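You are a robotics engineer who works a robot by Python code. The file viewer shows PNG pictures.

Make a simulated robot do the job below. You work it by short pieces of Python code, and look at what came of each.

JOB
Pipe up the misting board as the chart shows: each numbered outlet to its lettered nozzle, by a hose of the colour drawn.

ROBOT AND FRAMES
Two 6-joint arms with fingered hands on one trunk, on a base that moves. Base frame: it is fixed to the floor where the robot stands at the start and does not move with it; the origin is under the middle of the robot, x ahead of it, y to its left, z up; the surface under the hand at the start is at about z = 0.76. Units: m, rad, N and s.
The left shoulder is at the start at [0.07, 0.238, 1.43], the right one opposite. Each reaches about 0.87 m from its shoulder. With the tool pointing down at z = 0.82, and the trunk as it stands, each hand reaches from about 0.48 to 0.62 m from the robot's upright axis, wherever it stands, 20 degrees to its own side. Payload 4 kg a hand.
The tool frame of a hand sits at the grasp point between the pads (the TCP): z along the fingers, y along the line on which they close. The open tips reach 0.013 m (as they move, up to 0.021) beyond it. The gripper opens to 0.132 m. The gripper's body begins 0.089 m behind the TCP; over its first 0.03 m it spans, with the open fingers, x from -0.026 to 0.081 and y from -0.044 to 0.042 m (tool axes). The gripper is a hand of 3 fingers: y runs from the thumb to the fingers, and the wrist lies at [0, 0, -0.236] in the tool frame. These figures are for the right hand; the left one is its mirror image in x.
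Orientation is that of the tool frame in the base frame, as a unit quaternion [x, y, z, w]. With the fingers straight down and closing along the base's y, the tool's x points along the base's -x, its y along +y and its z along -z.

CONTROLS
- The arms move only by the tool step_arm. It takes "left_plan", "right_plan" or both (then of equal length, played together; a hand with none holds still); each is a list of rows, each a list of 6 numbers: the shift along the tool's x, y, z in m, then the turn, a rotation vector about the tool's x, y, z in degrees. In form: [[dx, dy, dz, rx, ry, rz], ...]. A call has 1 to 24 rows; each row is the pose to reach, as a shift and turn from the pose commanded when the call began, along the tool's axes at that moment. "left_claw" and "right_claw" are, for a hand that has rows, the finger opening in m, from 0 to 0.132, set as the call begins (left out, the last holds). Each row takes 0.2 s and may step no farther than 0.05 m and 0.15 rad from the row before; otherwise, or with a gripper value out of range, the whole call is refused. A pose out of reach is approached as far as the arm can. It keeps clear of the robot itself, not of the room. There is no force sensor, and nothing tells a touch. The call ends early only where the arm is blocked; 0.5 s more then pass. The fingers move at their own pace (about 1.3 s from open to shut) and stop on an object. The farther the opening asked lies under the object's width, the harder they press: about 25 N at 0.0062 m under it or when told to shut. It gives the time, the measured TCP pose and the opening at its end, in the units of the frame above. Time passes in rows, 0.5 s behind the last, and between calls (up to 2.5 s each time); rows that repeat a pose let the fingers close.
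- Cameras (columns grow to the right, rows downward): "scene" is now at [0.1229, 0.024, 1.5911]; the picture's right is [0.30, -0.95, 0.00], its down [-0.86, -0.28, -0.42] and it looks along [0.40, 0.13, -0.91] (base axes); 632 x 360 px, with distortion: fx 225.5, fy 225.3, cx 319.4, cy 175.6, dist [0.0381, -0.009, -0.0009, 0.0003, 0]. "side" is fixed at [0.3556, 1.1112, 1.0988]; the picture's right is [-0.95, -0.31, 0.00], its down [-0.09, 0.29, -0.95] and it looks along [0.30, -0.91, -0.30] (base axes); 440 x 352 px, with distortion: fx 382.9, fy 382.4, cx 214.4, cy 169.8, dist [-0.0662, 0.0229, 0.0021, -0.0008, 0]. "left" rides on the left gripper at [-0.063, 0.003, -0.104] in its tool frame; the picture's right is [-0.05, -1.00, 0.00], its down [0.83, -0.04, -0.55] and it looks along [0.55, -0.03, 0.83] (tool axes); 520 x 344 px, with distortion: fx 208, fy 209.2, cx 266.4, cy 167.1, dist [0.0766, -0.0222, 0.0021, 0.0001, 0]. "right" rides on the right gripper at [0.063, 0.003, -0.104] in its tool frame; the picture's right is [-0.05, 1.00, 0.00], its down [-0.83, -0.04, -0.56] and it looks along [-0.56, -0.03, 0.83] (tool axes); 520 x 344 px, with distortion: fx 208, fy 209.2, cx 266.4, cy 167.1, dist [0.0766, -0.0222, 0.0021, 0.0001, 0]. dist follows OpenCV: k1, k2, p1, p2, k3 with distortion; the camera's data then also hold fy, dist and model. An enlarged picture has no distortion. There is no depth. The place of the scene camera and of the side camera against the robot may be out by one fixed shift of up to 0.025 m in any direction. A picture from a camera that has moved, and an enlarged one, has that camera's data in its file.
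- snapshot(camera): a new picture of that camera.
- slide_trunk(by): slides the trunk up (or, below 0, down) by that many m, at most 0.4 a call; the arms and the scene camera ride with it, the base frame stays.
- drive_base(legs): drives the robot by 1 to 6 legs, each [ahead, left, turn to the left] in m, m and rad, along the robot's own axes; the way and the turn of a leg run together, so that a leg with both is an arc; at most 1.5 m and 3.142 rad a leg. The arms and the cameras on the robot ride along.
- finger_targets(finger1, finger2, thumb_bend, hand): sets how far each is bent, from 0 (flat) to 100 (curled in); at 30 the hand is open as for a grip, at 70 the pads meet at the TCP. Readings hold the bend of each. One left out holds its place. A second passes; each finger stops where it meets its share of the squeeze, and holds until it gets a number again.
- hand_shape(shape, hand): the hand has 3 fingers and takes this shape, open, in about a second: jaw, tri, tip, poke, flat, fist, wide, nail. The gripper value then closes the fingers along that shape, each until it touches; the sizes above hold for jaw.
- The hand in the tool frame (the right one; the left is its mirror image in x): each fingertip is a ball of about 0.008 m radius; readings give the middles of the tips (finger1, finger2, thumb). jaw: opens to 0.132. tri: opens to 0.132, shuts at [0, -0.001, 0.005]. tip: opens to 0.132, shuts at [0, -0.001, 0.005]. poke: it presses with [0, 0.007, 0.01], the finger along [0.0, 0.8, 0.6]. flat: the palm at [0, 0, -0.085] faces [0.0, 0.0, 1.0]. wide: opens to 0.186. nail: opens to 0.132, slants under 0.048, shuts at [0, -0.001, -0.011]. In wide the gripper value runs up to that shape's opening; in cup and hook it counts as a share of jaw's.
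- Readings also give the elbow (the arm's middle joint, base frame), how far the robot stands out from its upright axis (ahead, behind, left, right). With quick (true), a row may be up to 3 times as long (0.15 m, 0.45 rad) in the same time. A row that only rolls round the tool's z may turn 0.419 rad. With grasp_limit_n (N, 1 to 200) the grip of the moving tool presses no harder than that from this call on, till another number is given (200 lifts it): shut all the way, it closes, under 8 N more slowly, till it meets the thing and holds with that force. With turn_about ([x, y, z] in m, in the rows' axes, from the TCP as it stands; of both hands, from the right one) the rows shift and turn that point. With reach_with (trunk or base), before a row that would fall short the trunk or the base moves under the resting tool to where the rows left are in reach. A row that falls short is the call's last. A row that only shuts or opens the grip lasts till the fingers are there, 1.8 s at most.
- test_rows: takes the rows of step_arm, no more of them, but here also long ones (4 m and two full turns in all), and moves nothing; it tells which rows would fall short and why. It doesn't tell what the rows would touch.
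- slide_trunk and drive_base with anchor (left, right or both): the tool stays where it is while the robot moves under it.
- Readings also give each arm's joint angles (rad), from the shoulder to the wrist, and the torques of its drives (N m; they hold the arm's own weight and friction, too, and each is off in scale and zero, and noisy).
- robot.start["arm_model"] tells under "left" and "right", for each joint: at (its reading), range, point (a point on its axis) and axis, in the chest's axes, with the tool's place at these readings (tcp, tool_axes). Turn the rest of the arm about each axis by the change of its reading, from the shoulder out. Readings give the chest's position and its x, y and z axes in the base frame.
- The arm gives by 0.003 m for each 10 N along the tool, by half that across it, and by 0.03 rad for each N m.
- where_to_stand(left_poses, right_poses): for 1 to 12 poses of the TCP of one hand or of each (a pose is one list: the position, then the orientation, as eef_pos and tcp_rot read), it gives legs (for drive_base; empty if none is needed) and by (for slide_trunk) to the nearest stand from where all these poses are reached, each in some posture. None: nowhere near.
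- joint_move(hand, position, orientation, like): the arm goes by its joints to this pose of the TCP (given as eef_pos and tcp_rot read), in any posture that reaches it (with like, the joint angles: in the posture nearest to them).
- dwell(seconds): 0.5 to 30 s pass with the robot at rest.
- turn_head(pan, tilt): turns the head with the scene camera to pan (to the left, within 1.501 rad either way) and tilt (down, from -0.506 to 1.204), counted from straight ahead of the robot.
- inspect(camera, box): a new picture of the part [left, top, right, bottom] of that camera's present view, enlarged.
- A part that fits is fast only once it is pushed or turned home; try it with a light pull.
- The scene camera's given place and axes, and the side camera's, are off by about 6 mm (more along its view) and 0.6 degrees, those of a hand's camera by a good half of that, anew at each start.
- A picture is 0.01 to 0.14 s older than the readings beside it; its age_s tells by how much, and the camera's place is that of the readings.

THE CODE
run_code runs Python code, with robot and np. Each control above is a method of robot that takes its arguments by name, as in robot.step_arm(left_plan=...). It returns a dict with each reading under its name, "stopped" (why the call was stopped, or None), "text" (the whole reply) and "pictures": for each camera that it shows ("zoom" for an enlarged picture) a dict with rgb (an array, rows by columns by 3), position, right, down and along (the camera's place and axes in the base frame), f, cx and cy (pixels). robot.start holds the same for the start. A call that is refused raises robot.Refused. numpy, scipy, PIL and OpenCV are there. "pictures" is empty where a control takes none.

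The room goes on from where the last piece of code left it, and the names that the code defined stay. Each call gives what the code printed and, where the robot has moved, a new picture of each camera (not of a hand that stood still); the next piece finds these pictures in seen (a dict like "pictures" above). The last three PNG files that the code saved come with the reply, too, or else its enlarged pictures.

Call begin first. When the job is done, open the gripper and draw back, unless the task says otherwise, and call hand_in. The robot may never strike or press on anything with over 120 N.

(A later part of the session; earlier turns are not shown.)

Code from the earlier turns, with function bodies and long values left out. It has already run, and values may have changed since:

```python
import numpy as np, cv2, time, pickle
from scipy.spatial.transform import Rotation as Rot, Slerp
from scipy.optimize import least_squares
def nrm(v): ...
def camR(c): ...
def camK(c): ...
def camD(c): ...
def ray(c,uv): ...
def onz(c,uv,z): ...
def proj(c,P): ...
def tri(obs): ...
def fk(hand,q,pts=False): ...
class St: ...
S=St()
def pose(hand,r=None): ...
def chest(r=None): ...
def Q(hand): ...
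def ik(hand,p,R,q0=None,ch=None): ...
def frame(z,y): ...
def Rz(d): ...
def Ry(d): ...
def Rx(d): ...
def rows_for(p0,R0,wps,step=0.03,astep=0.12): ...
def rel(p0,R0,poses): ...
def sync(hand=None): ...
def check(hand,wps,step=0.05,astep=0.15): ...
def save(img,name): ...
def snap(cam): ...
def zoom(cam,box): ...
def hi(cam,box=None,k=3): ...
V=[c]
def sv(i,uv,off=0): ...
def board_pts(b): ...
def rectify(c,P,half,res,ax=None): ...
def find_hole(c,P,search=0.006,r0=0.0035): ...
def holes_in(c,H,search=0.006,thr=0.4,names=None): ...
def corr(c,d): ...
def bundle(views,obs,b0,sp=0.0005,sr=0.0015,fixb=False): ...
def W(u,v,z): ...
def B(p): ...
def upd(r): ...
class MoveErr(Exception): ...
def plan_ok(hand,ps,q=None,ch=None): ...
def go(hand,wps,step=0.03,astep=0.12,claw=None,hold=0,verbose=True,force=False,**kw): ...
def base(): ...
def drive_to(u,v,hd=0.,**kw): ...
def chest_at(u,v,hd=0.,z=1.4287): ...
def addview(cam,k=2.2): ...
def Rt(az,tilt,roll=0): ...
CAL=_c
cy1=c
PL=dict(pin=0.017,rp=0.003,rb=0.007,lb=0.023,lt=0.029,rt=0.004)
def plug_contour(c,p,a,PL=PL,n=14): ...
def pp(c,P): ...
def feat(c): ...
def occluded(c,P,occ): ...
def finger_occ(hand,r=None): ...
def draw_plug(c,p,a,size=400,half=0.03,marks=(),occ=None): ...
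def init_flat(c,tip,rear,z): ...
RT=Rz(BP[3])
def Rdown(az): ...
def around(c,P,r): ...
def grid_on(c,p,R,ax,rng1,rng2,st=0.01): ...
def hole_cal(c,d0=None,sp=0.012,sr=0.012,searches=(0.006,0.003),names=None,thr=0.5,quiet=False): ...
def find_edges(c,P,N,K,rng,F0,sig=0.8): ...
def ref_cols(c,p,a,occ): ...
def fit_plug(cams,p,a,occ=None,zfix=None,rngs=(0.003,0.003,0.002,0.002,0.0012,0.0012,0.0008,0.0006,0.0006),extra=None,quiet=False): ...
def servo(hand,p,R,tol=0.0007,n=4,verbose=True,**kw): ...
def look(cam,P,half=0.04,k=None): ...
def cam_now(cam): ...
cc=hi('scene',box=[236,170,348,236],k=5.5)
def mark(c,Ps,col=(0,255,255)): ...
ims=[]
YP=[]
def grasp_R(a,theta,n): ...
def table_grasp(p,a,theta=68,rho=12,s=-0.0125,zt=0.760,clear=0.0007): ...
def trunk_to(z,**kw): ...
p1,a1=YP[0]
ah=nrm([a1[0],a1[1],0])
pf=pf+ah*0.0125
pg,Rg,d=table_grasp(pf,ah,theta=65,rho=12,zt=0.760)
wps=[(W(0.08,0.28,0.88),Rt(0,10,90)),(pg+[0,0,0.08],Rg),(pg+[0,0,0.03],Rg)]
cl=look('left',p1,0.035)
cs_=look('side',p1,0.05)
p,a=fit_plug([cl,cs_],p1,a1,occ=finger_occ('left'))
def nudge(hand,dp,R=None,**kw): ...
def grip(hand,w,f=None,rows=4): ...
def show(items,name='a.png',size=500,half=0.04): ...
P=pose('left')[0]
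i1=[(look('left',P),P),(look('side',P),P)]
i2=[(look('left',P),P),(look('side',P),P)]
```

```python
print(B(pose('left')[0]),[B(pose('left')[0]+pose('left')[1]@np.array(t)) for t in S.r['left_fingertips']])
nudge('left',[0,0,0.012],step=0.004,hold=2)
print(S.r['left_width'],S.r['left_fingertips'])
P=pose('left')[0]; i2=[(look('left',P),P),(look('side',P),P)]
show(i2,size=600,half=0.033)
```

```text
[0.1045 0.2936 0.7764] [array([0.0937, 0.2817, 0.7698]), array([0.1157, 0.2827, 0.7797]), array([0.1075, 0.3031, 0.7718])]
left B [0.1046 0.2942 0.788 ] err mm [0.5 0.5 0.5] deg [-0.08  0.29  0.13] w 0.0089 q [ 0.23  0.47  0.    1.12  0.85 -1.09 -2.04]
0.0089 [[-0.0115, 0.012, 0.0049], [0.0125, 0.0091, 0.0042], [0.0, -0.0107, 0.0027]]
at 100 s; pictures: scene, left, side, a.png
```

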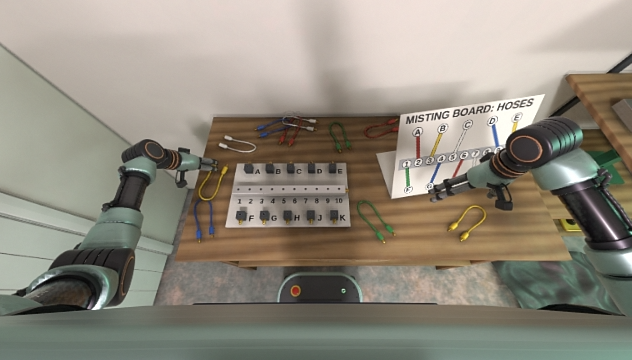

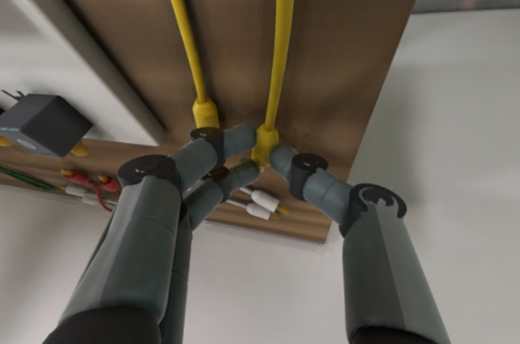

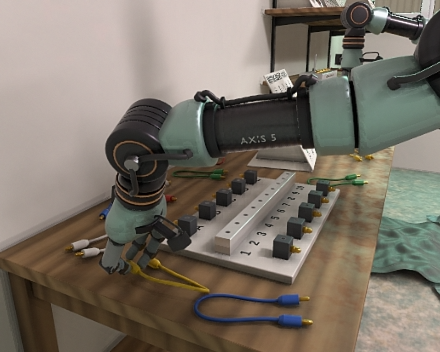

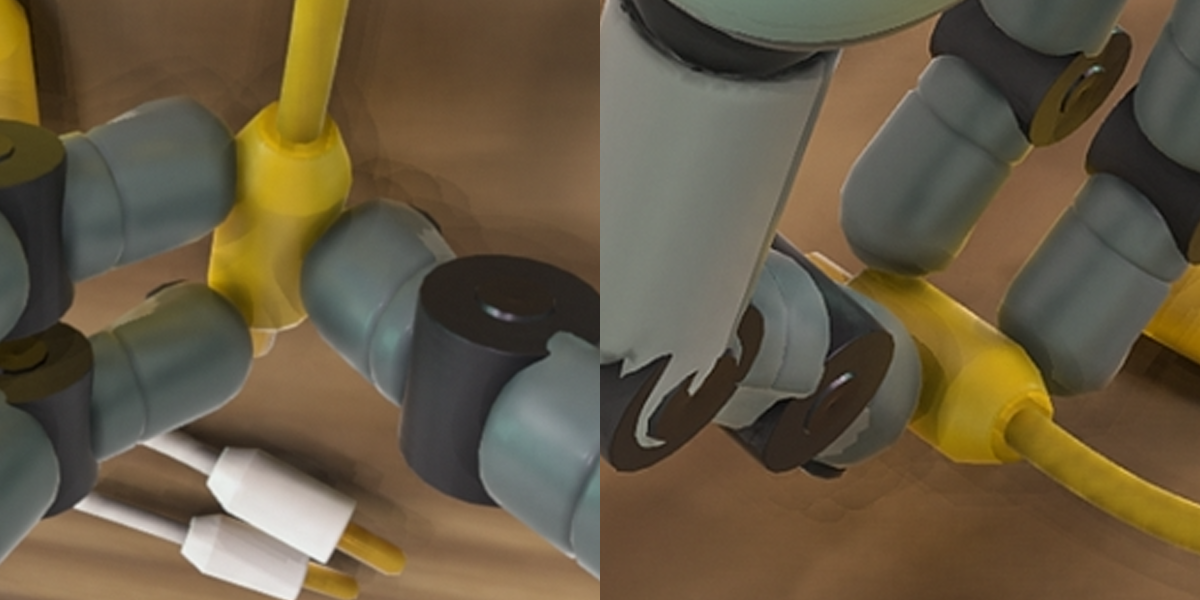

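```python
ims=[]
for dz in [0.06,0.06,0.06]:
    nudge('left',[-0.01,0,dz],step=0.015,hold=2)
    ims.append(zoom('side',[60,60,340,330])['rgb'])
save(np.hstack(ims),'a.png')
```

```text
left B [0.0948 0.2921 0.8458] err mm [ 0.6 -0.1 -1.7] deg [-0.08  0.29  0.13] w 0.0089 q [ 0.15  0.56  0.    1.38  0.88 -1.21 -1.87]
left B [0.0841 0.291  0.9077] err mm [-0.1  0.1  0.2] deg [-0.11  0.19  0.25] w 0.0089 q [ 0.11  0.68  0.    1.59  0.96 -1.29 -1.72]
left B [0.0736 0.2887 0.968 ] err mm [-0.7 -0.6  0.5] deg [-0.08  0.18  0.14] w 0.0021 q [ 0.09  0.82  0.    1.74  1.06 -1.35 -1.58]
at 106 s; pictures: scene, left, side, a.png
```

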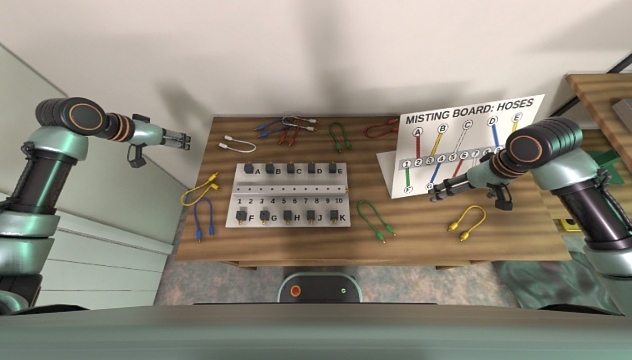

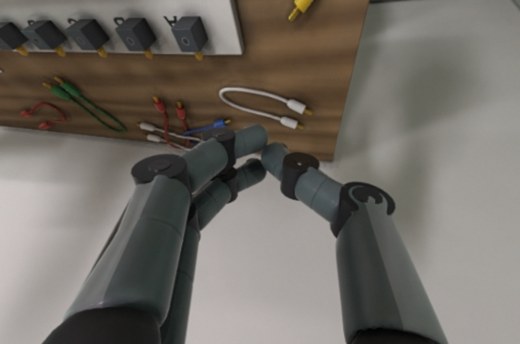

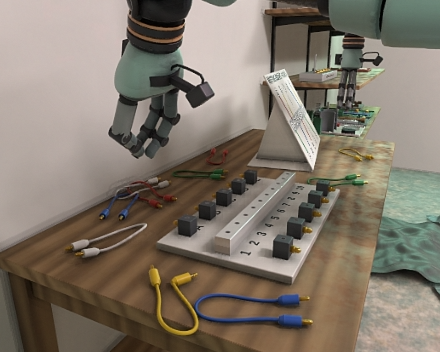

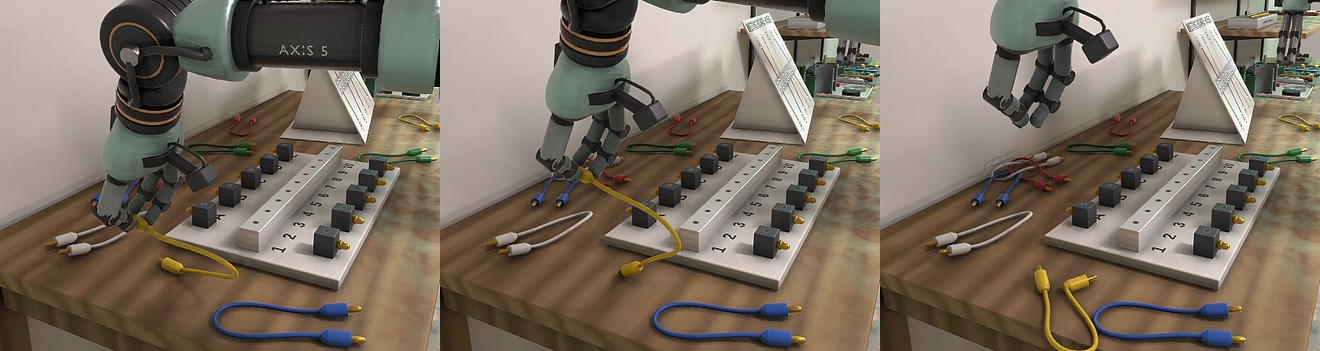

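```python
go('left',[(W(0.05,0.29,0.95),Rt(0,10,90)),(W(0.03,0.29,0.86),Rt(0,30,0))],claw=0.10,hold=1)
c=corr(hi('left',box=[130,20,400,300],k=3),CAL['left']); save(c['rgb'],'a.png'); cy=c
z=zoom('side',[120,250,330,352])
```

```text
left B [0.0304 0.2881 0.8613] err mm [ 0.4 -1.9  1.3] deg [0.18 0.16 0.38] w 0.0997 q [-0.2   0.6   0.    1.84  0.5  -1.08  1.75]
at 113 s; pictures: scene, left, side, a.png
```

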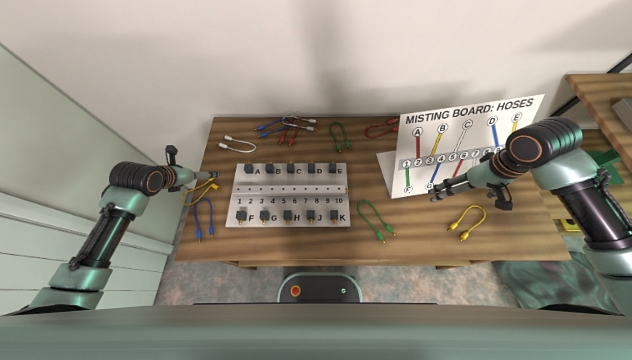

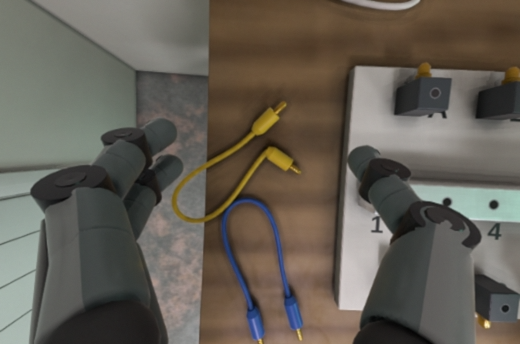

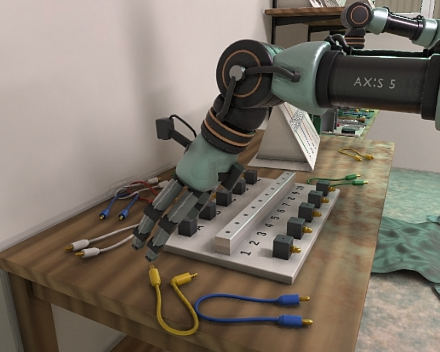

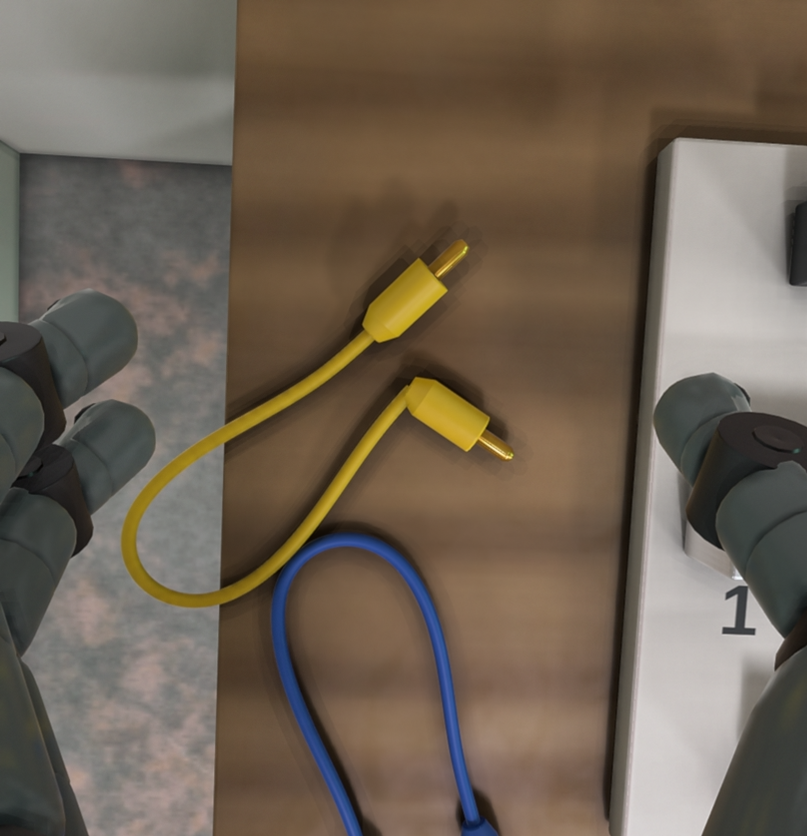

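```python
src9=r'''
ZT=0.760
def grasp_R(a,theta,n):
    a=nrm(a); n=nrm(n-a*(np.asarray(n)@a)); t=np.radians(theta)
    z=np.cos(t)*a-np.sin(t)*n; x=np.sin(t)*a+np.cos(t)*n
    return np.array([x,np.cross(z,x),z]).T
def table_grasp(p,a,theta=80,rho=7,s=-0.0145,zt=ZT,low_h=0.0085):
    m=p+a*s; a=nrm([a[0],a[1],0]); R=grasp_R(a,theta,np.array([0,0,1.]))
    sg=np.sign((Rot.from_rotvec(a*0.1).apply(R[:,1]))[2]-R[2,1]); R=Rot.from_rotvec(a*sg*np.radians(rho)).as_matrix()@R
    f=np.array([[-0.012,0.0145,0.0055],[0.012,0.0145,0.0055],[0,-0.0147,0.0035]])
    n=np.cross(R[:,1],a); n*=np.sign(n[2])
    c0=m-R@np.array([0,0,0.005]); low=min((c0+R@t)[2] for t in f)
    d=(zt+low_h-low)/n[2]
    return c0+n*d,R,d
def nudge(hand,dp,R=None,**kw):
    p0,R0=S.cmd[hand]; return go(hand,(p0+np.asarray(dp,float),R0 if R is None else R),**kw)
def blend(hand,g=0.6):
    (pc,Rc),(pm,Rm)=S.cmd[hand],pose(hand)
    S.cmd[hand]=(pc+g*(pm-pc),Rc@Rot.from_rotvec(g*Rot.from_matrix(Rc.T@Rm).as_rotvec()).as_matrix())
def grip(hand,w,f=None,rows=4):
    kw={'grasp_limit_n':f} if f else {}
    r=upd(robot.step_arm(**{hand+'_plan':[[0]*6]*rows,hand+'_claw':float(w)},**kw))
    print('grip',r[hand+'_width'],r[hand+'_bend'],np.round(np.array(r[hand+'_fingertips'])*1000,1).tolist()); return r
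def show(items,name='a.png',size=500,half=0.04):
    ims=[]
    for c,P in items:
        u=pp(c,P)[0]; r=half*c['f']/((P-c['position'])@c['along']); s=size/(2*r)
        ims.append(cv2.warpAffine(c['rgb'],np.array([[s,0,size/2-s*u[0]],[0,s,size/2-s*u[1]]]),(size,size),flags=cv2.INTER_CUBIC))
    save(np.hstack(ims),name)
def tips(hand='left'):
    p,R=pose(hand); return np.array([p+R@np.array(t) for t in S.r[hand+'_fingertips']])
def to_tool(p,a,hand='left'):
    pt,R=pose(hand); return R.T@(p-pt),R.T@a
def from_tool(pl,al,hand='left'):
    pt,R=pose(hand); return pt+R@pl,R@al
def mark(c,Ps,col=(0,255,255)):
    im=c['rgb'].copy()
    for q in pp(c,np.array(Ps)): cv2.drawMarker(im,(int(round(q[0])),int(round(q[1]))),col,cv2.MARKER_CROSS,7,1)
    return im
'''
open('lib9.py','w').write(src9); exec(src9)
p1,a1=init_flat(cy,(466,242),(371,333),0.767)
p1,a1=fit_plug([cy,look('side',p1)],p1,a1)
pg,Rg,d=table_grasp(p1,a1); print(B(pg),d)
wps=[(W(0.05,0.29,0.88),Rt(0,10,90)),(pg+[0,0,0.08],Rg),(pg+[0,0,0.025],Rg)]
print(plan_ok('left',rows_for(*S.cmd['left'],wps+[(pg,Rg)])))
go('left',wps,claw=0.024,hold=2)
cl=look('left',p1,0.035); cs_=look('side',p1,0.05)
p,a=fit_plug([cl],p1,a1,occ=finger_occ('left'),zfix=p1[2])
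save(np.hstack([draw_plug(c,p,a,size=600,half=0.045,occ=finger_occ('left')) for c in (cl,cs_)]),'a.png')
```

```text
plug B [0.0742 0.2774 0.7701] axis [ 0.691 -0.694  0.205] inl [(48, 61), (44, 58)]
[0.0641 0.2887 0.7742] 0.002221713092796838
(1.7231213360467492e-08, 0.37929718057226647, np.float64(0.1390632486133121), array([ 0.3875,  0.3966,  0.    ,  0.9678,  0.588 , -1.4104, -2.6047]))
left B [0.0645 0.2881 0.7997] err mm [ 0.4 -0.5  0.5] deg [-0.34 -0.07  0.  ] w 0.0245 q [ 0.35  0.42  0.    1.1   0.62 -1.49 -2.55]
plug B [0.0747 0.2806 0.7703] axis [ 0.701 -0.713 -0.002] inl [(45, 60)]
at 121 s; pictures: scene, left, side, a.png
```

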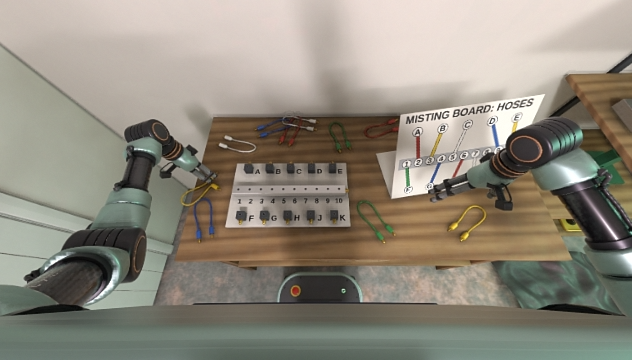

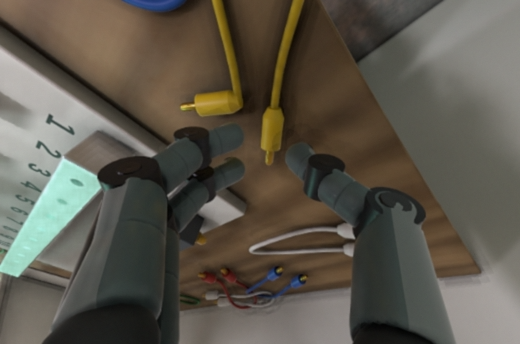

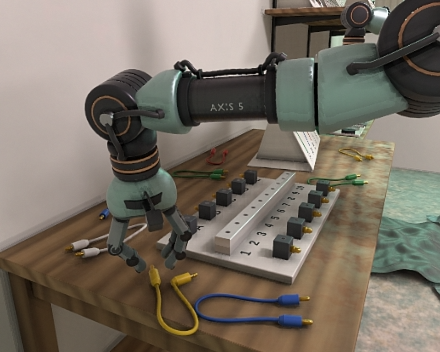

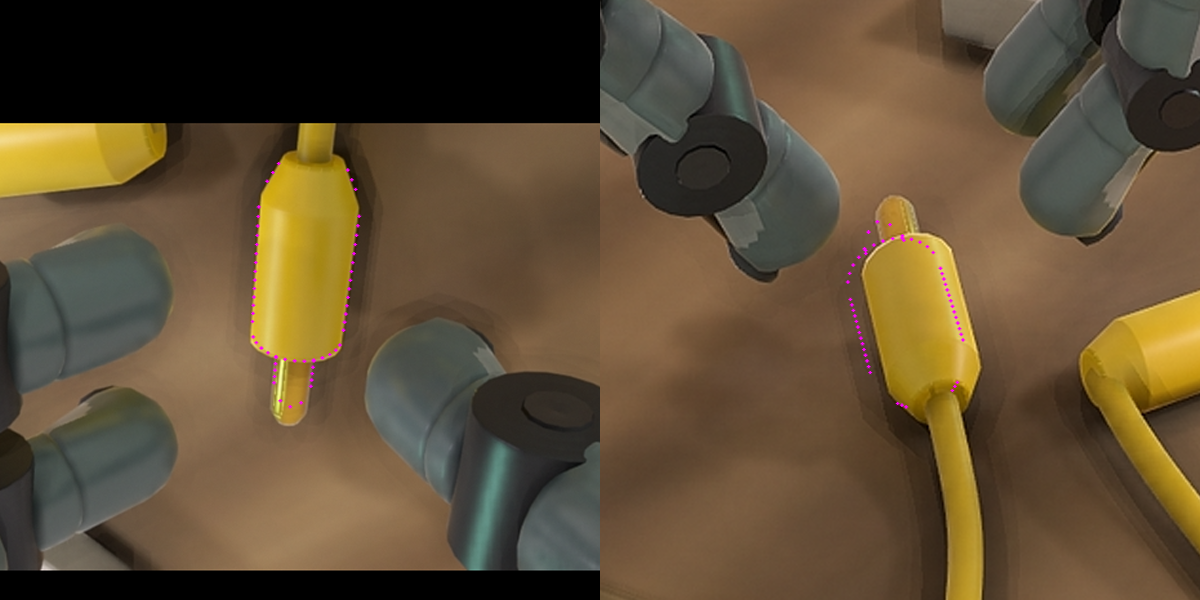

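```python
p1,a1=fit_plug([cl,cs_,cy],p1,a1,occ=finger_occ('left'))
pg,Rg,d=table_grasp(p1,a1,theta=73,rho=7,low_h=0.0085); print(B(pg),d)
go('left',[(pg+[0,0,0.015],Rg)],hold=1); blend('left',0.5)
go('left',[(pg,Rg)],step=0.005,hold=2,claw=0.021)
print(B(tips()))
grip('left',0,f=20,rows=6); print(B(tips()))
nudge('left',[0,0,0.012],step=0.004,hold=2)
def inhand(p,a,cams=('left','side','scene'),name='a.png',hand='left',half=0.03):
    cs=[look(k,p,0.035) for k in cams]; oc=finger_occ(hand)
    p,a=fit_plug(cs,p,a,occ=oc)
    pl,al=to_tool(p,a,hand); print('tool p',np.round(pl*1000,1),'a',al,'theta',round(np.degrees(np.arccos(al[2])),1))
    T=tips(hand)-p; s=T@a; print('tips s',np.round(s*1000,1),'r',np.round(np.linalg.norm(T-s[:,None]*a,axis=1)*1000,1))
    save(np.hstack([draw_plug(c,p,a,size=500,half=half,occ=oc) for c in cs]),name); S.cs=cs
    return p,a
p,a=inhand(p1+[0,0,0.010],nrm(a1*[1,1,0.5]))
```

```text
plug B [0.0742 0.2774 0.77  ] axis [ 0.69  -0.694  0.206] inl [(3, 62), (40, 58), (48, 61)]
[0.0639 0.2893 0.7754] 0.0037491665812338848
left B [0.0629 0.2889 0.7905] err mm [-1.  -0.3  0.1] deg [0.17 0.21 0.35] w 0.0245 q [ 0.3   0.47  0.    1.09  0.77 -1.38 -2.6 ]
left B [0.0646 0.2905 0.7765] err mm [0.7 1.2 1.1] deg [0.13 0.1  0.36] w 0.0207 q [ 0.32  0.45  0.    1.03  0.75 -1.35 -2.63]
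[[0.0443 0.2835 0.7702]
 [0.061  0.2685 0.7773]
 [0.0776 0.302  0.7708]]
grip 0.0096 [68.0, 69.0, 67.0] [[-12.4, 11.2, 5.0], [12.3, 11.2, 4.4], [-0.2, -12.4, 2.7]]
[[0.0484 0.288  0.7685]
 [0.0657 0.2721 0.7761]
 [0.0733 0.2973 0.7712]]
left B [0.0635 0.2891 0.7867] err mm [-0.4 -0.1 -0.7] deg [-0.01  0.36  0.16] w 0.0086 q [ 0.3   0.46  0.    1.08  0.76 -1.38 -2.6 ]
plug B [0.0727 0.28   0.78  ] axis [ 0.741 -0.663  0.106] inl [(19, 32), (24, 30), (11, 25)]
tool p [10.5 -0.9 10.1] a [ 0.983  -0.041   0.1792] theta 79.7
tips s [-24.    0.3 -10.8] r [11.6 13.5 13. ]
at 127 s; pictures: scene, left, side, a.png
```

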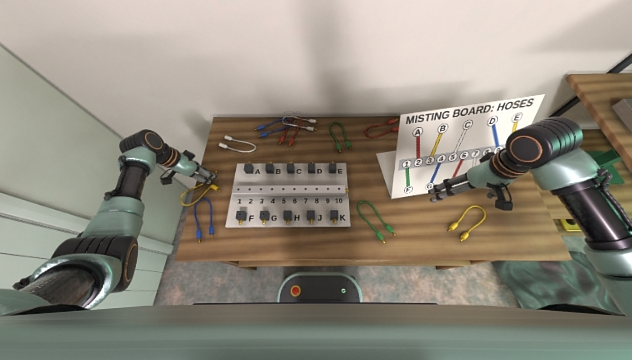

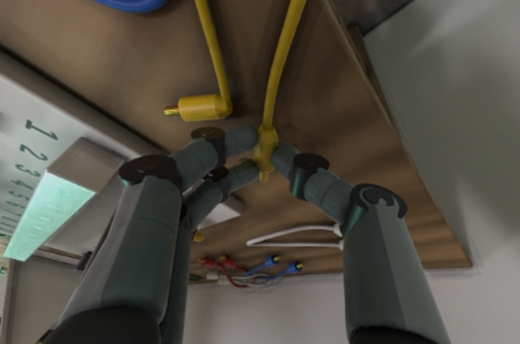

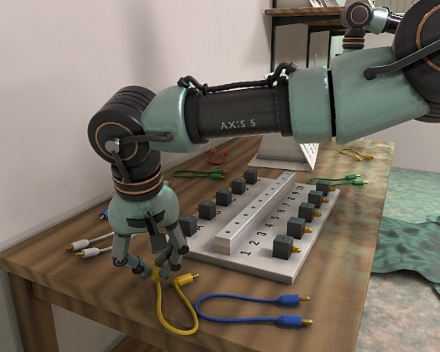

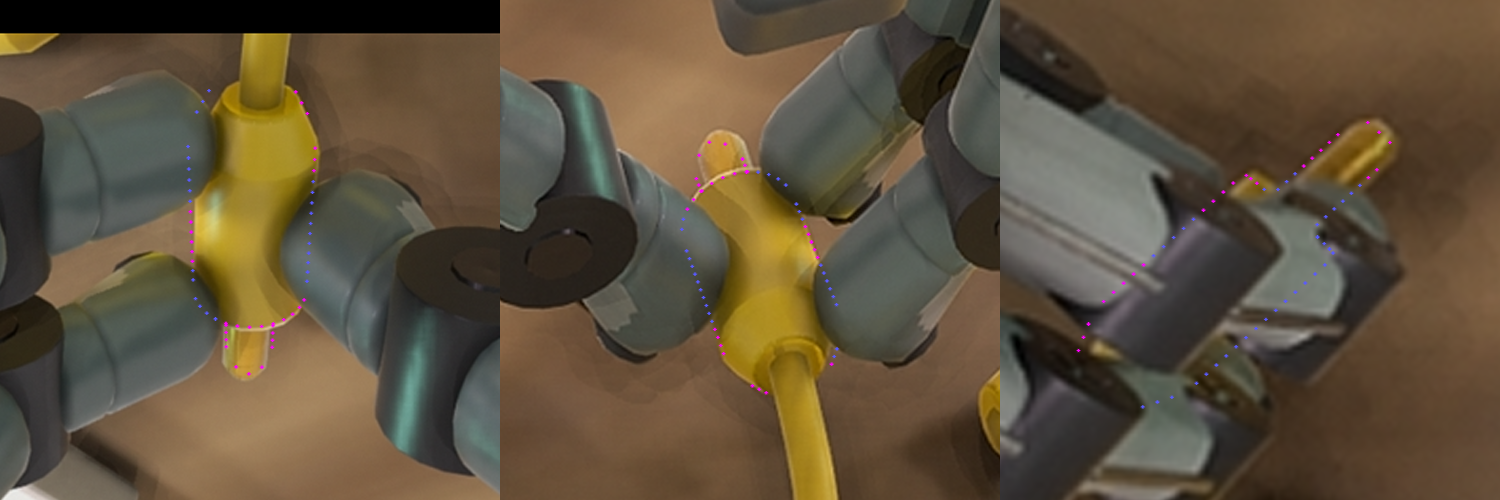

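```python
for i in range(3):
    r=upd(robot.dwell(seconds=3)); print(r['t'],r['left_width'],r['left_fingertips'])
p,a=inhand(p,a)
```

```text
129.5 0.0086 [[-0.0123, 0.0116, 0.0043], [0.0123, 0.0112, 0.0044], [0.0, -0.0129, 0.0045]]
132.5 0.0078 [[-0.0123, 0.0116, 0.0043], [0.0123, 0.0112, 0.0044], [-0.0009, -0.0129, 0.0042]]
135.5 0.0078 [[-0.0123, 0.0116, 0.0043], [0.0123, 0.0112, 0.0044], [-0.0009, -0.0129, 0.0042]]
plug B [0.0728 0.2797 0.7795] axis [ 0.732 -0.678  0.065] inl [(19, 32), (20, 28), (10, 25)]
tool p [10.4 -0.7 10.7] a [ 0.9747 -0.0285  0.2218] theta 77.2
tips s [-23.9   0.1 -12.1] r [11.7 13.6 13.1]
at 136 s; pictures: scene, side, a.png
```

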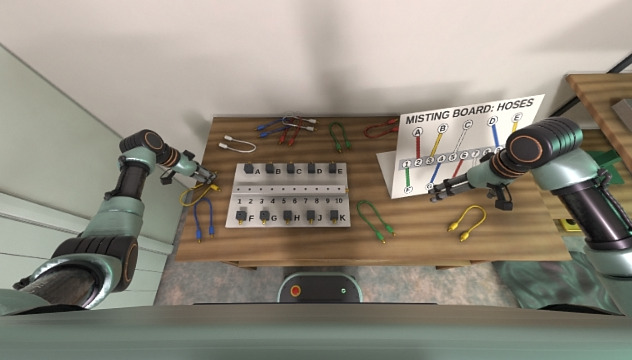

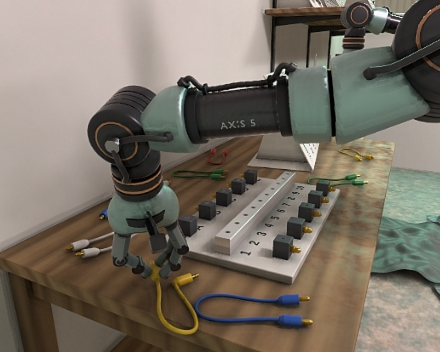

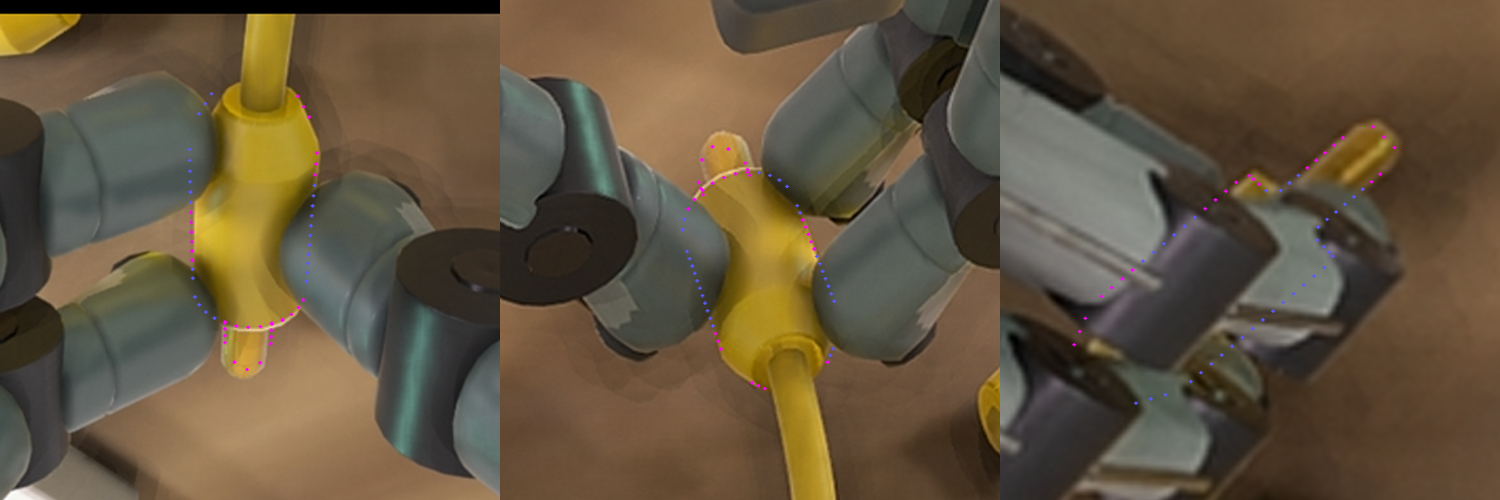

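```python
PL['pin']=0.0145
pl,al=to_tool(p,a); S.pl,S.al=pl,al
R0=S.cmd['left'][1]
wps=[(W(0.09,0.25,0.84),R0),(W(0.08,0.19,0.92),R0)]
print(plan_ok('left',rows_for(*S.cmd['left'],wps)))
go('left',wps,step=0.015,hold=2)
z=zoom('side',[60,60,340,330])
p,a=inhand(*from_tool(pl,al))
```

```text
(6.789758701463229e-09, 0.260601441850431, np.float64(0.10221519162261705), array([ 0.316 ,  0.3561,  0.    ,  1.5691,  0.655 , -1.7465, -2.2644]))
left B [0.0801 0.1902 0.9204] err mm [0.1 0.2 0.4] deg [-0.21  0.03 -0.06] w 0.0078 q [ 0.31  0.36  0.    1.58  0.67 -1.75 -2.26]
plug B [0.0883 0.1812 0.9121] axis [ 0.703 -0.708 -0.064] inl [(20, 32), (15, 21), (7, 17)]
tool p [ 9.2 -0.6 11.5] a [ 0.9351 -0.0079  0.3544] theta 69.2
tips s [-22.7   0.3 -11.9] r [12.  14.1 12.8]
at 140 s; pictures: scene, left, side, a.png
```

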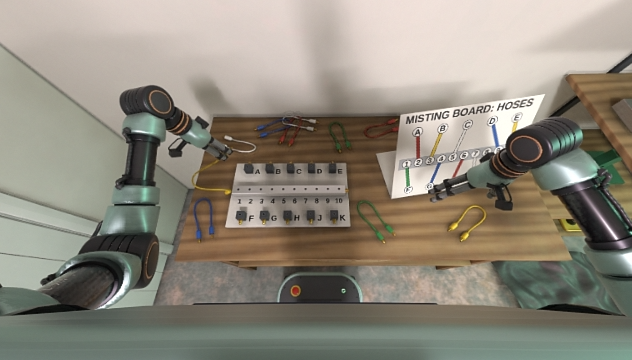

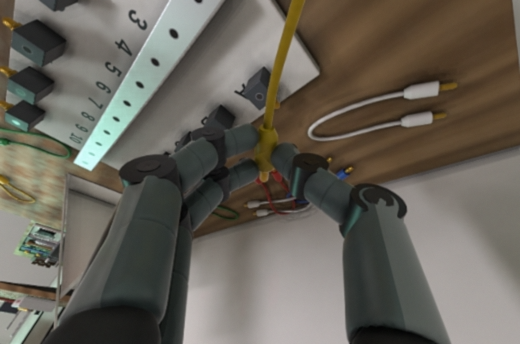

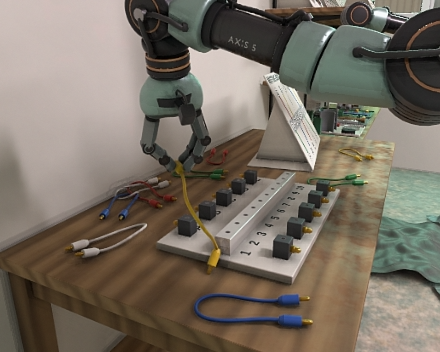

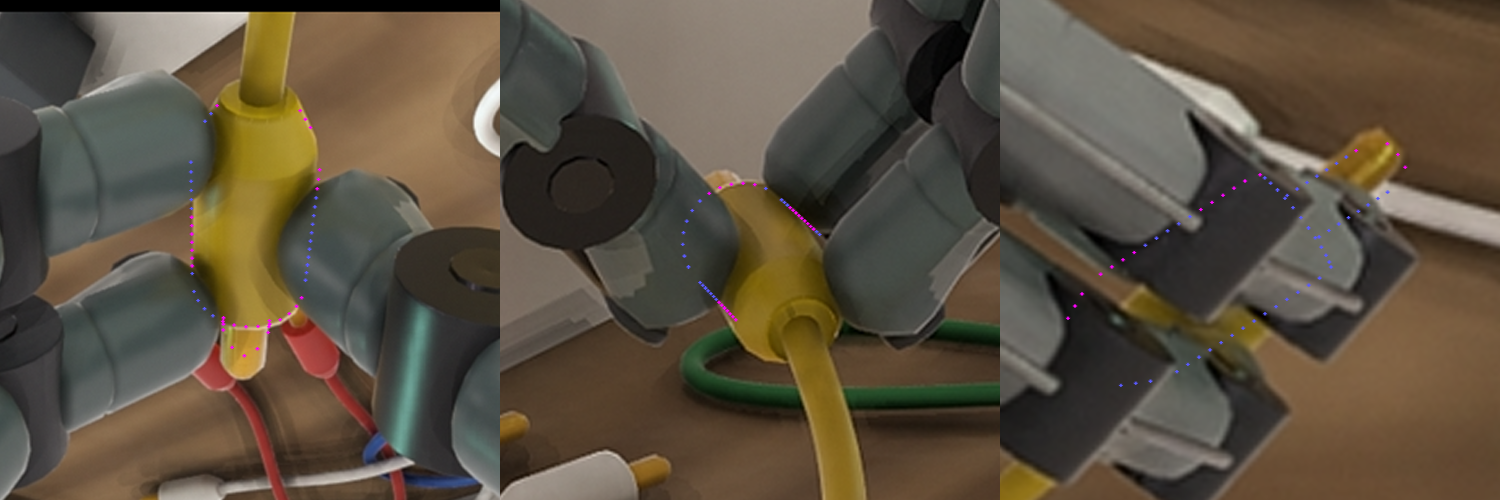

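```python
def R_ins(al,az):
    """tool orientation that points the held plug (tool axis al) straight down, the fingers toward azimuth az"""
    al=nrm(al); zt=nrm(np.array([0,0,1.])-al*al[2]); A=np.array([al,zt,np.cross(al,zt)]).T
    f=RT@np.array([np.cos(np.radians(az)),np.sin(np.radians(az)),0]); d=np.array([0,0,-1.])
    return np.array([d,f,np.cross(d,f)]).T@A.T
S.al=nrm([0.978,-0.03,0.2])
Ri=R_ins(S.al,-80)
wps=[(W(0.07,0.13,0.98),R0),(W(0.03,0.02,0.99),Ri)]
print(plan_ok('left',rows_for(*S.cmd['left'],wps)))
go('left',wps,step=0.02,astep=0.08,hold=3)
z=zoom('side',[100,40,400,280]); z=zoom('scene',[160,80,400,240])
```

```text
(0.011022029833653564, 4.440892098500626e-16, np.float64(0.10707721734659259), array([ 0.0759,  0.3186,  0.    ,  1.5482,  1.6771, -1.4149,  0.0573]))
Traceback (most recent call last):
  File "code35", line 10, in <module>
    go('left',wps,step=0.02,astep=0.08,hold=3)
    ~~^^^^^^^^^^^^^^^^^^^^^^^^^^^^^^^^^^^^^^^^
MoveErr: left unreachable err 0.0110 margin 0.000 jump 0.07 q [ 0.0759  0.3186  0.      1.5482  1.6771 -1.4149  0.0573]
at 140 s; pictures: none, as the robot has not moved
```

```python
src10=r'''
def fkw(hand,q,ch=None):
    cp,cR=ch if ch is not None else chest(); a,b=fk(hand,q); return cp+cR@a,cR@b
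def ik_best(hand,p,R,q0=None,ch=None):
    q0=Q(hand) if q0 is None else np.array(q0); best=None
    for q7 in (None,-2,0,2):
        s=np.array(q0) if q7 is None else np.array([0.1,0.3,0,1.4,0.5,-1.2,q7])
        q,e,m=ik(hand,p,R,s,ch)
        c=e*1000+0.1*np.abs(q-q0).sum()+(5 if q[5]>0 else 0)+(3 if abs(q[4])>2.4 else 0)
        if best is None or c<best[0]: best=(c,q,e,m)
    return best[1:]
def jpath(hand,p,R,n=12,start=None,q0=None,ch=None,straight=True):
    """orientation from a joint-space blend, position on the straight line"""
    p0,R0=start or S.cmd[hand]; q0=ik(hand,p0,R0,q0,ch)[0]; q1,e,m=ik_best(hand,p,R,q0,ch)
    if e>0.001: raise MoveErr(f'goal unreachable {e:.4f} {q1}')
    out=[]
    for k in range(1,n):
        a,b=fkw(hand,q0+(q1-q0)*k/n,ch); out.append(((p0+(p-p0)*k/n) if straight else a,b))
    return out+[(np.asarray(p),R)]
def R_ins(al,az):
    al=nrm(al); zt=nrm(np.array([0,0,1.])-al*al[2]); A=np.array([al,zt,np.cross(al,zt)]).T
    f=RT@np.array([np.cos(np.radians(az)),np.sin(np.radians(az)),0]); d=np.array([0,0,-1.])
    return np.array([d,f,np.cross(d,f)]).T@A.T
'''
open('lib10.py','w').write(src10); exec(src10)
w0=(W(0.07,0.15,0.97),R0)
wps=[w0]+jpath('left',W(0.03,0.02,0.99),Ri,start=w0)
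print(plan_ok('left',rows_for(*S.cmd['left'],wps)))
for p_,R_ in wps[::2]: print(B(p_),(R_@S.al)@RT)
go('left',wps,step=0.02,astep=0.1,hold=3)
z=zoom('side',[100,40,400,280]); z=zoom('scene',[160,80,400,240])
```

```text
(2.909214391011705e-08, 0.10054168341216085, np.float64(0.09840269146590508), array([ 0.0759,  0.3186,  0.    ,  1.5482,  1.6771, -1.4149,  0.0573]))
[0.07 0.15 0.97] [ 0.7312 -0.6761  0.0904]
[0.0633 0.1283 0.9733] [ 0.9092 -0.407   0.0874]
[0.0567 0.1067 0.9767] [ 0.9913 -0.1183 -0.0575]
[0.05  0.085 0.98 ] [ 0.9397  0.1157 -0.322 ]
[0.0433 0.0633 0.9833] [ 0.7376  0.2285 -0.6354]
[0.0367 0.0417 0.9867] [ 0.4046  0.1854 -0.8955]
[0.03 0.02 0.99] [-0.  0. -1.]
left B [0.0301 0.0209 0.9914] err mm [0.1 0.9 1.4] deg [-0.15  0.03 -0.33] w 0.0002 q [ 0.08  0.32  0.    1.56  1.68 -1.42  0.06]
at 151 s; pictures: scene, left, side, 255_zoom.png, 256_zoom.png
```

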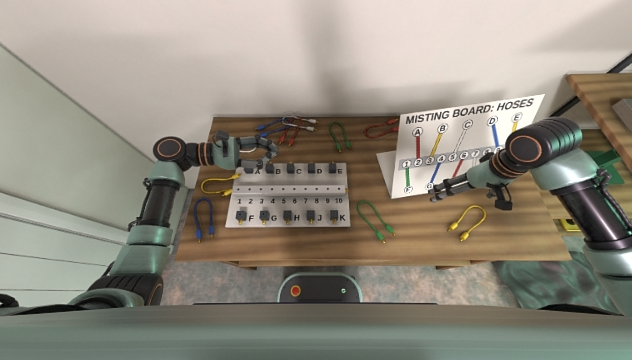

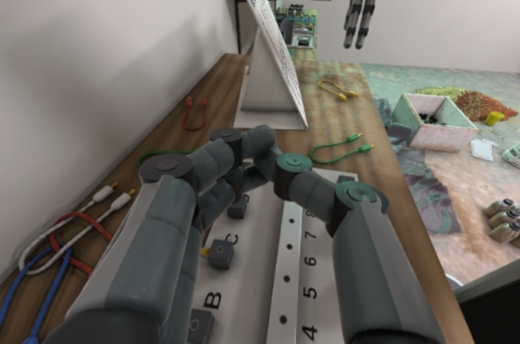

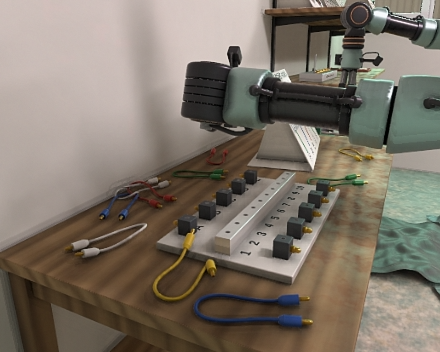

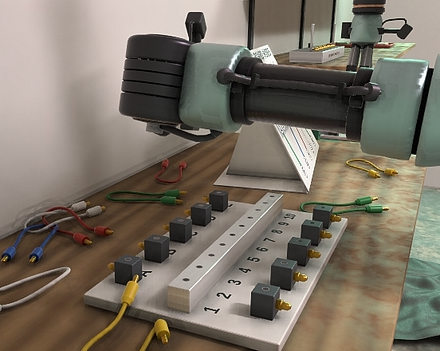

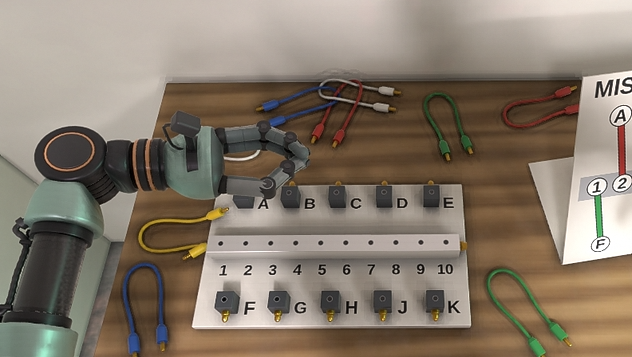

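```python
go('left',jpath('left',W(0.03,0.20,0.88),Rt(0,25)),claw=0.10,hold=2)
c=corr(hi('left',box=[130,60,400,260],k=3),CAL['left']); save(c['rgb'],'a.png'); cy=c
P=W(0.04,0.2,0.78); cs_=look('side',P,0.07); cc=look('scene',P,0.07); save(np.hstack([cs_['rgb'],cc['rgb'][:352]]),'b.png')
```

```text
left B [0.0307 0.2    0.8817] err mm [0.7 0.  1.7] deg [-0.1  -0.02  0.16] w 0.0977 q [-0.1   0.28  0.    1.96  0.25 -1.4   1.68]
Traceback (most recent call last):
  File "code37", line 3, in <module>
    P=W(0.04,0.2,0.78); cs_=look('side',P,0.07); cc=look('scene',P,0.07); save(np.hstack([cs_['rgb'],cc['rgb'][:352]]),'b.png')
                                                                               ~~~~~~~~~^^^^^^^^^^^^^^^^^^^^^^^^^^^^^^
ValueError: all the input array dimensions except for the concatenation axis must match exactly, but along dimension 0, the array at index 0 has size 351 and the array at index 1 has size 352
at 156 s; pictures: scene, left, side, a.png
```

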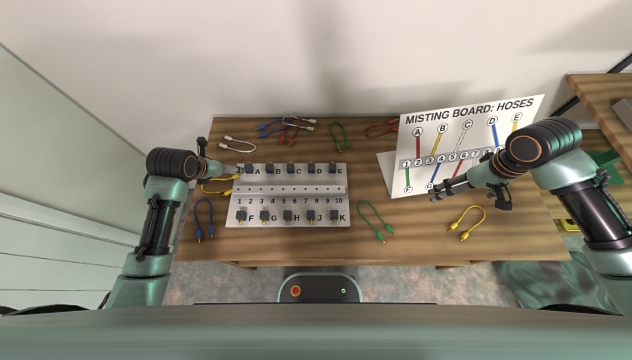

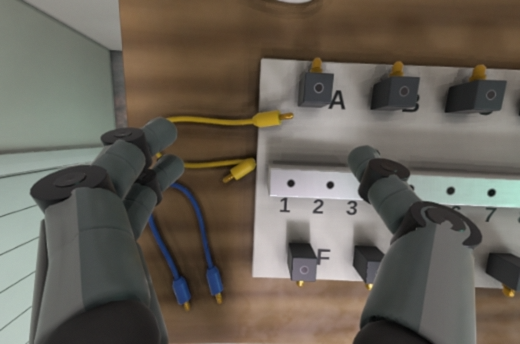

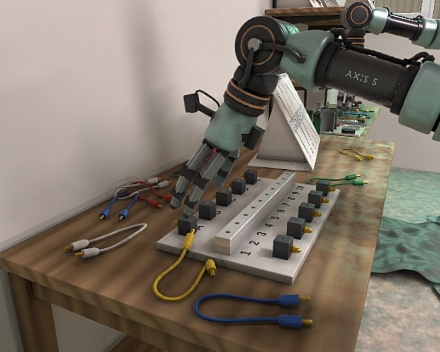

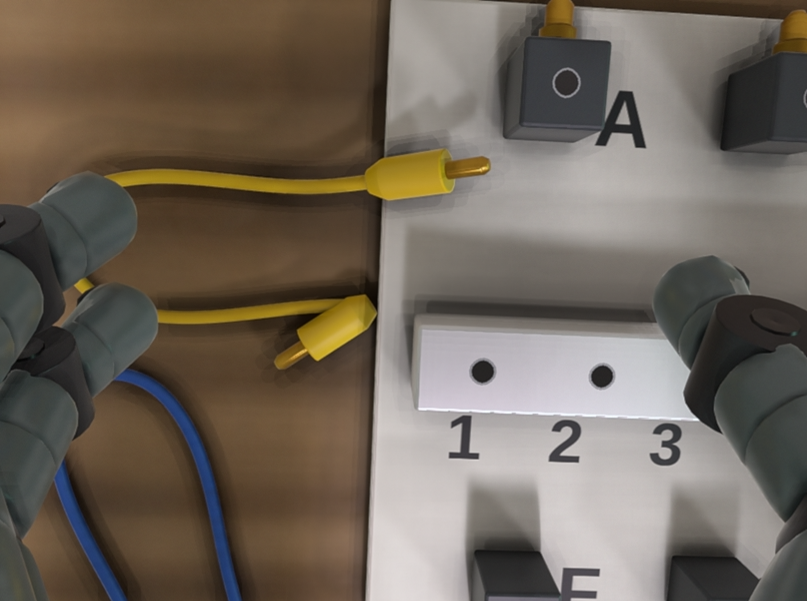

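```python
src11=r'''
PL.update(pin=0.0144,ch=0.0024,rtip=0.0015,lb=0.0225,lt=0.0285,rt=0.0041)
def plug_contour(c,p,a,PL=PL,n=12):
    o=np.array(c['position']); d=o-p; t=d@a; e1=d-t*a; D=np.linalg.norm(e1); e1/=D; e2=np.cross(a,e1)
    P=[];N=[];K=[]
    def side(s0,s1,r0,r1,m,k):
        sl=(r1-r0)/(s1-s0)
        for s in np.linspace(s0,s1,m+2)[1:-1]:
            r=r0+sl*(s-s0); cs=(r+sl*(t-s))/D
            if abs(cs)>=1: continue
            for sg in(1,-1):
                w=cs*e1+sg*np.sqrt(1-cs*cs)*e2; P.append(p+a*s+r*w); N.append(nrm(w-sl*a)); K.append(k)
    def rim(s,r,sgn,k,lo=0.,m=9,sl=0.):
        face=(t-s)*sgn>0
        for ph in np.linspace(-1.25,1.25,m):
            w=(-1 if face else 1)*np.cos(ph)*e1+np.sin(ph)*e2
            if abs(r*np.sin(ph))<lo: continue
            X=p+a*s+r*w
            if ((o-X)@(w-sl*a)>0)==face: continue
            nn=nrm(np.cross(np.cross(a,w),o-X))
            if nn@(a*sgn+nrm(w-sl*a))<0: nn=-nn
            P.append(X);N.append(nn);K.append(k)
    slt=(PL['rb']-PL['rt'])/(PL['lt']-PL['lb']); slp=(PL['rtip']-PL['rp'])/PL['ch']
    side(-PL['lb'],0,PL['rb'],PL['rb'],n,0)
    side(-PL['lt'],-PL['lb'],PL['rt'],PL['rb'],3,1)
    side(0,PL['pin']-PL['ch'],PL['rp'],PL['rp'],7,2)
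    side(PL['pin']-PL['ch'],PL['pin'],PL['rp'],PL['rtip'],2,4)
    rim(0,PL['rb'],1,3,0.0035 if t>0 else 0.,13)
    rim(PL['pin'],PL['rtip'],1,4,0,5,slp)
    rim(-PL['lt'],PL['rt'],-1,1,0.0028,9,slt)
    # rims where the cone hides or is hidden by the cylinder
    for s,r,sl,sg,k in[(-PL['lb'],PL['rb'],slt,-1,1),(PL['pin']-PL['ch'],PL['rp'],slp,1,4)]:
        for ph in np.linspace(0,2*np.pi,28 if k==1 else 16,endpoint=False):
            w=np.cos(ph)*e1+np.sin(ph)*e2; X=p+a*s+r*w
            if ((o-X)@w>0)!=((o-X)@(w-sl*a)>0):
                nn=nrm(np.cross(np.cross(a,w),o-X)); nn*=np.sign(nn@(w+nrm(w-sl*a))); P.append(X);N.append(nn);K.append(k)
    P,N,K=np.array(P),np.array(N),np.array(K)
    ss=np.linspace(0.0008,0.04,40); v=(o-P)/np.linalg.norm(o-P,axis=1)[:,None]
    def hit(sg):
        X=P[:,None]+N[:,None]*0.0002+sg*v[:,None]*ss[None,:,None]-p
        s=X@a; rr=np.linalg.norm(X-s[...,None]*a,axis=-1)
        rad=np.where((s<0)&(s>-PL['lt']),np.interp(-s,[0,PL['lb'],PL['lt']],[PL['rb'],PL['rb'],PL['rt']]),0)
        return (rr<rad-0.0001).any(1)
    keep=~hit(1)&~(hit(-1)&np.isin(K,[0,1,3]))
    return P[keep],N[keep],K[keep]
def fit_plug(cams,p,a,occ=None,zfix=None,rngs=(0.003,0.003,0.002,0.002,0.0012,0.0012,0.0008,0.0006,0.0006),extra=None,quiet=False,shift=0.0006):
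    """every camera but the first may be shifted across its view by about `shift`"""
    p=np.array(p,float); a=nrm(a); nc=len(cams); sh=np.zeros((nc,2))
    def cshift(c,s): 
        c2=dict(c); c2['position']=c['position']+s[0]*np.array(c['right'])+s[1]*np.array(c['down']); return c2
    for c in cams: feat(c)
    for rng in rngs:
        D=[]
        for i,c0 in enumerate(cams):
            c=cshift(c0,sh[i]); oc=c.get('occ',occ)
            P,N,K=plug_contour(c,p,a); k=~occluded(c,P,oc); P,N,K=P[k],N[k],K[k]
            if len(P)<3: continue
            E,n2,w,mpp=find_edges(c,P,N,K,rng,ref_cols(c,p,a,oc)); D.append((i,P-p,E,n2,w,K,mpp))
        b1=nrm(np.cross(a,[0.3,0.5,0.8])); b2=np.cross(a,b1)
        def f(x):
            Rm=Rot.from_rotvec(b1*x[3]+b2*x[4]).as_matrix(); res=[]; s_=np.r_[0,0,x[5:]].reshape(-1,2)
            for i,Pl,E,n2,w,K,mpp in D:
                e=((pp(cshift(cams[i],s_[i]),p+x[:3]+Pl@Rm.T)-E)*n2).sum(1)/max(0.6,rng*mpp*0.3)
                res.append(np.sign(e)*np.sqrt(np.log1p(e*e))*w)
            res.append(np.r_[x[:3]/0.004,x[3:5]/0.15,x[5:]/shift*2])
            if zfix is not None: res.append([(p[2]+x[2]-zfix)/0.0002,(Rm@a)[2]/0.02])
            if extra: res.append(extra(p+x[:3],Rm@a))
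            return np.concatenate(res)
        s=least_squares(f,np.r_[np.zeros(5),sh[1:].ravel()],x_scale=[1e-3]*3+[0.05]*2+[1e-3]*(2*nc-2))
        p=p+s.x[:3]; a=Rot.from_rotvec(b1*s.x[3]+b2*s.x[4]).apply(a); sh=np.r_[0,0,s.x[5:]].reshape(-1,2)
    S.fc=[cshift(c,s_) for c,s_ in zip(cams,sh)]
    inl=[(int(((np.abs(((pp(S.fc[i],p+Pl)-E)*n2).sum(1))<1.2)&(w>0)).sum()),len(w)) for i,Pl,E,n2,w,K,mpp in D]
    S.fitD=D; S.inl=inl; S.sh=sh
    if not quiet: print('plug B',B(p),'axis',np.round(a@RT,3),'inl',inl,'shift',np.round(sh[1:]*1000,1).tolist())
    return p,a
def show_fit(p,a,name='a.png',size=500,half=0.03,occ=None,marks=()):
    save(np.hstack([draw_plug(c,p,a,size=size,half=half,occ=occ,marks=marks) for c in S.fc]),name)
'''
open('lib11.py','w').write(src11); exec(src11)
t_=onz(cy,(489,165),0.797); r_=onz(cy,(366,182),0.781); a1=nrm(t_-r_); p1=t_-a1*0.0144
cl=look('left',p1,0.03); cs_=look('side',p1,0.03); cc=look('scene',p1,0.03)
p1,a1=fit_plug([cl,cs_,cc],p1,a1,rngs=(0.005,0.004,0.003,0.003,0.002,0.002,0.0012,0.0012,0.0008,0.0006,0.0006)); show_fit(p1,a1)
print('board top',tri([(corr(V[0],CAL['left']),(386,228)),(corr(V[1],CAL['left']),sv(1,(311,13))[1])]))
```

```text
plug B [0.0621 0.1851 0.7916] axis [ 0.136 -0.888  0.439] inl [(24, 69), (45, 70), (43, 67)] shift [[0.0, 0.4], [0.2, 0.1]]
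board top (array([0.6472, 0.5769, 0.7748]), [0.0002, 0.0002])
at 156 s; pictures: a.png
```

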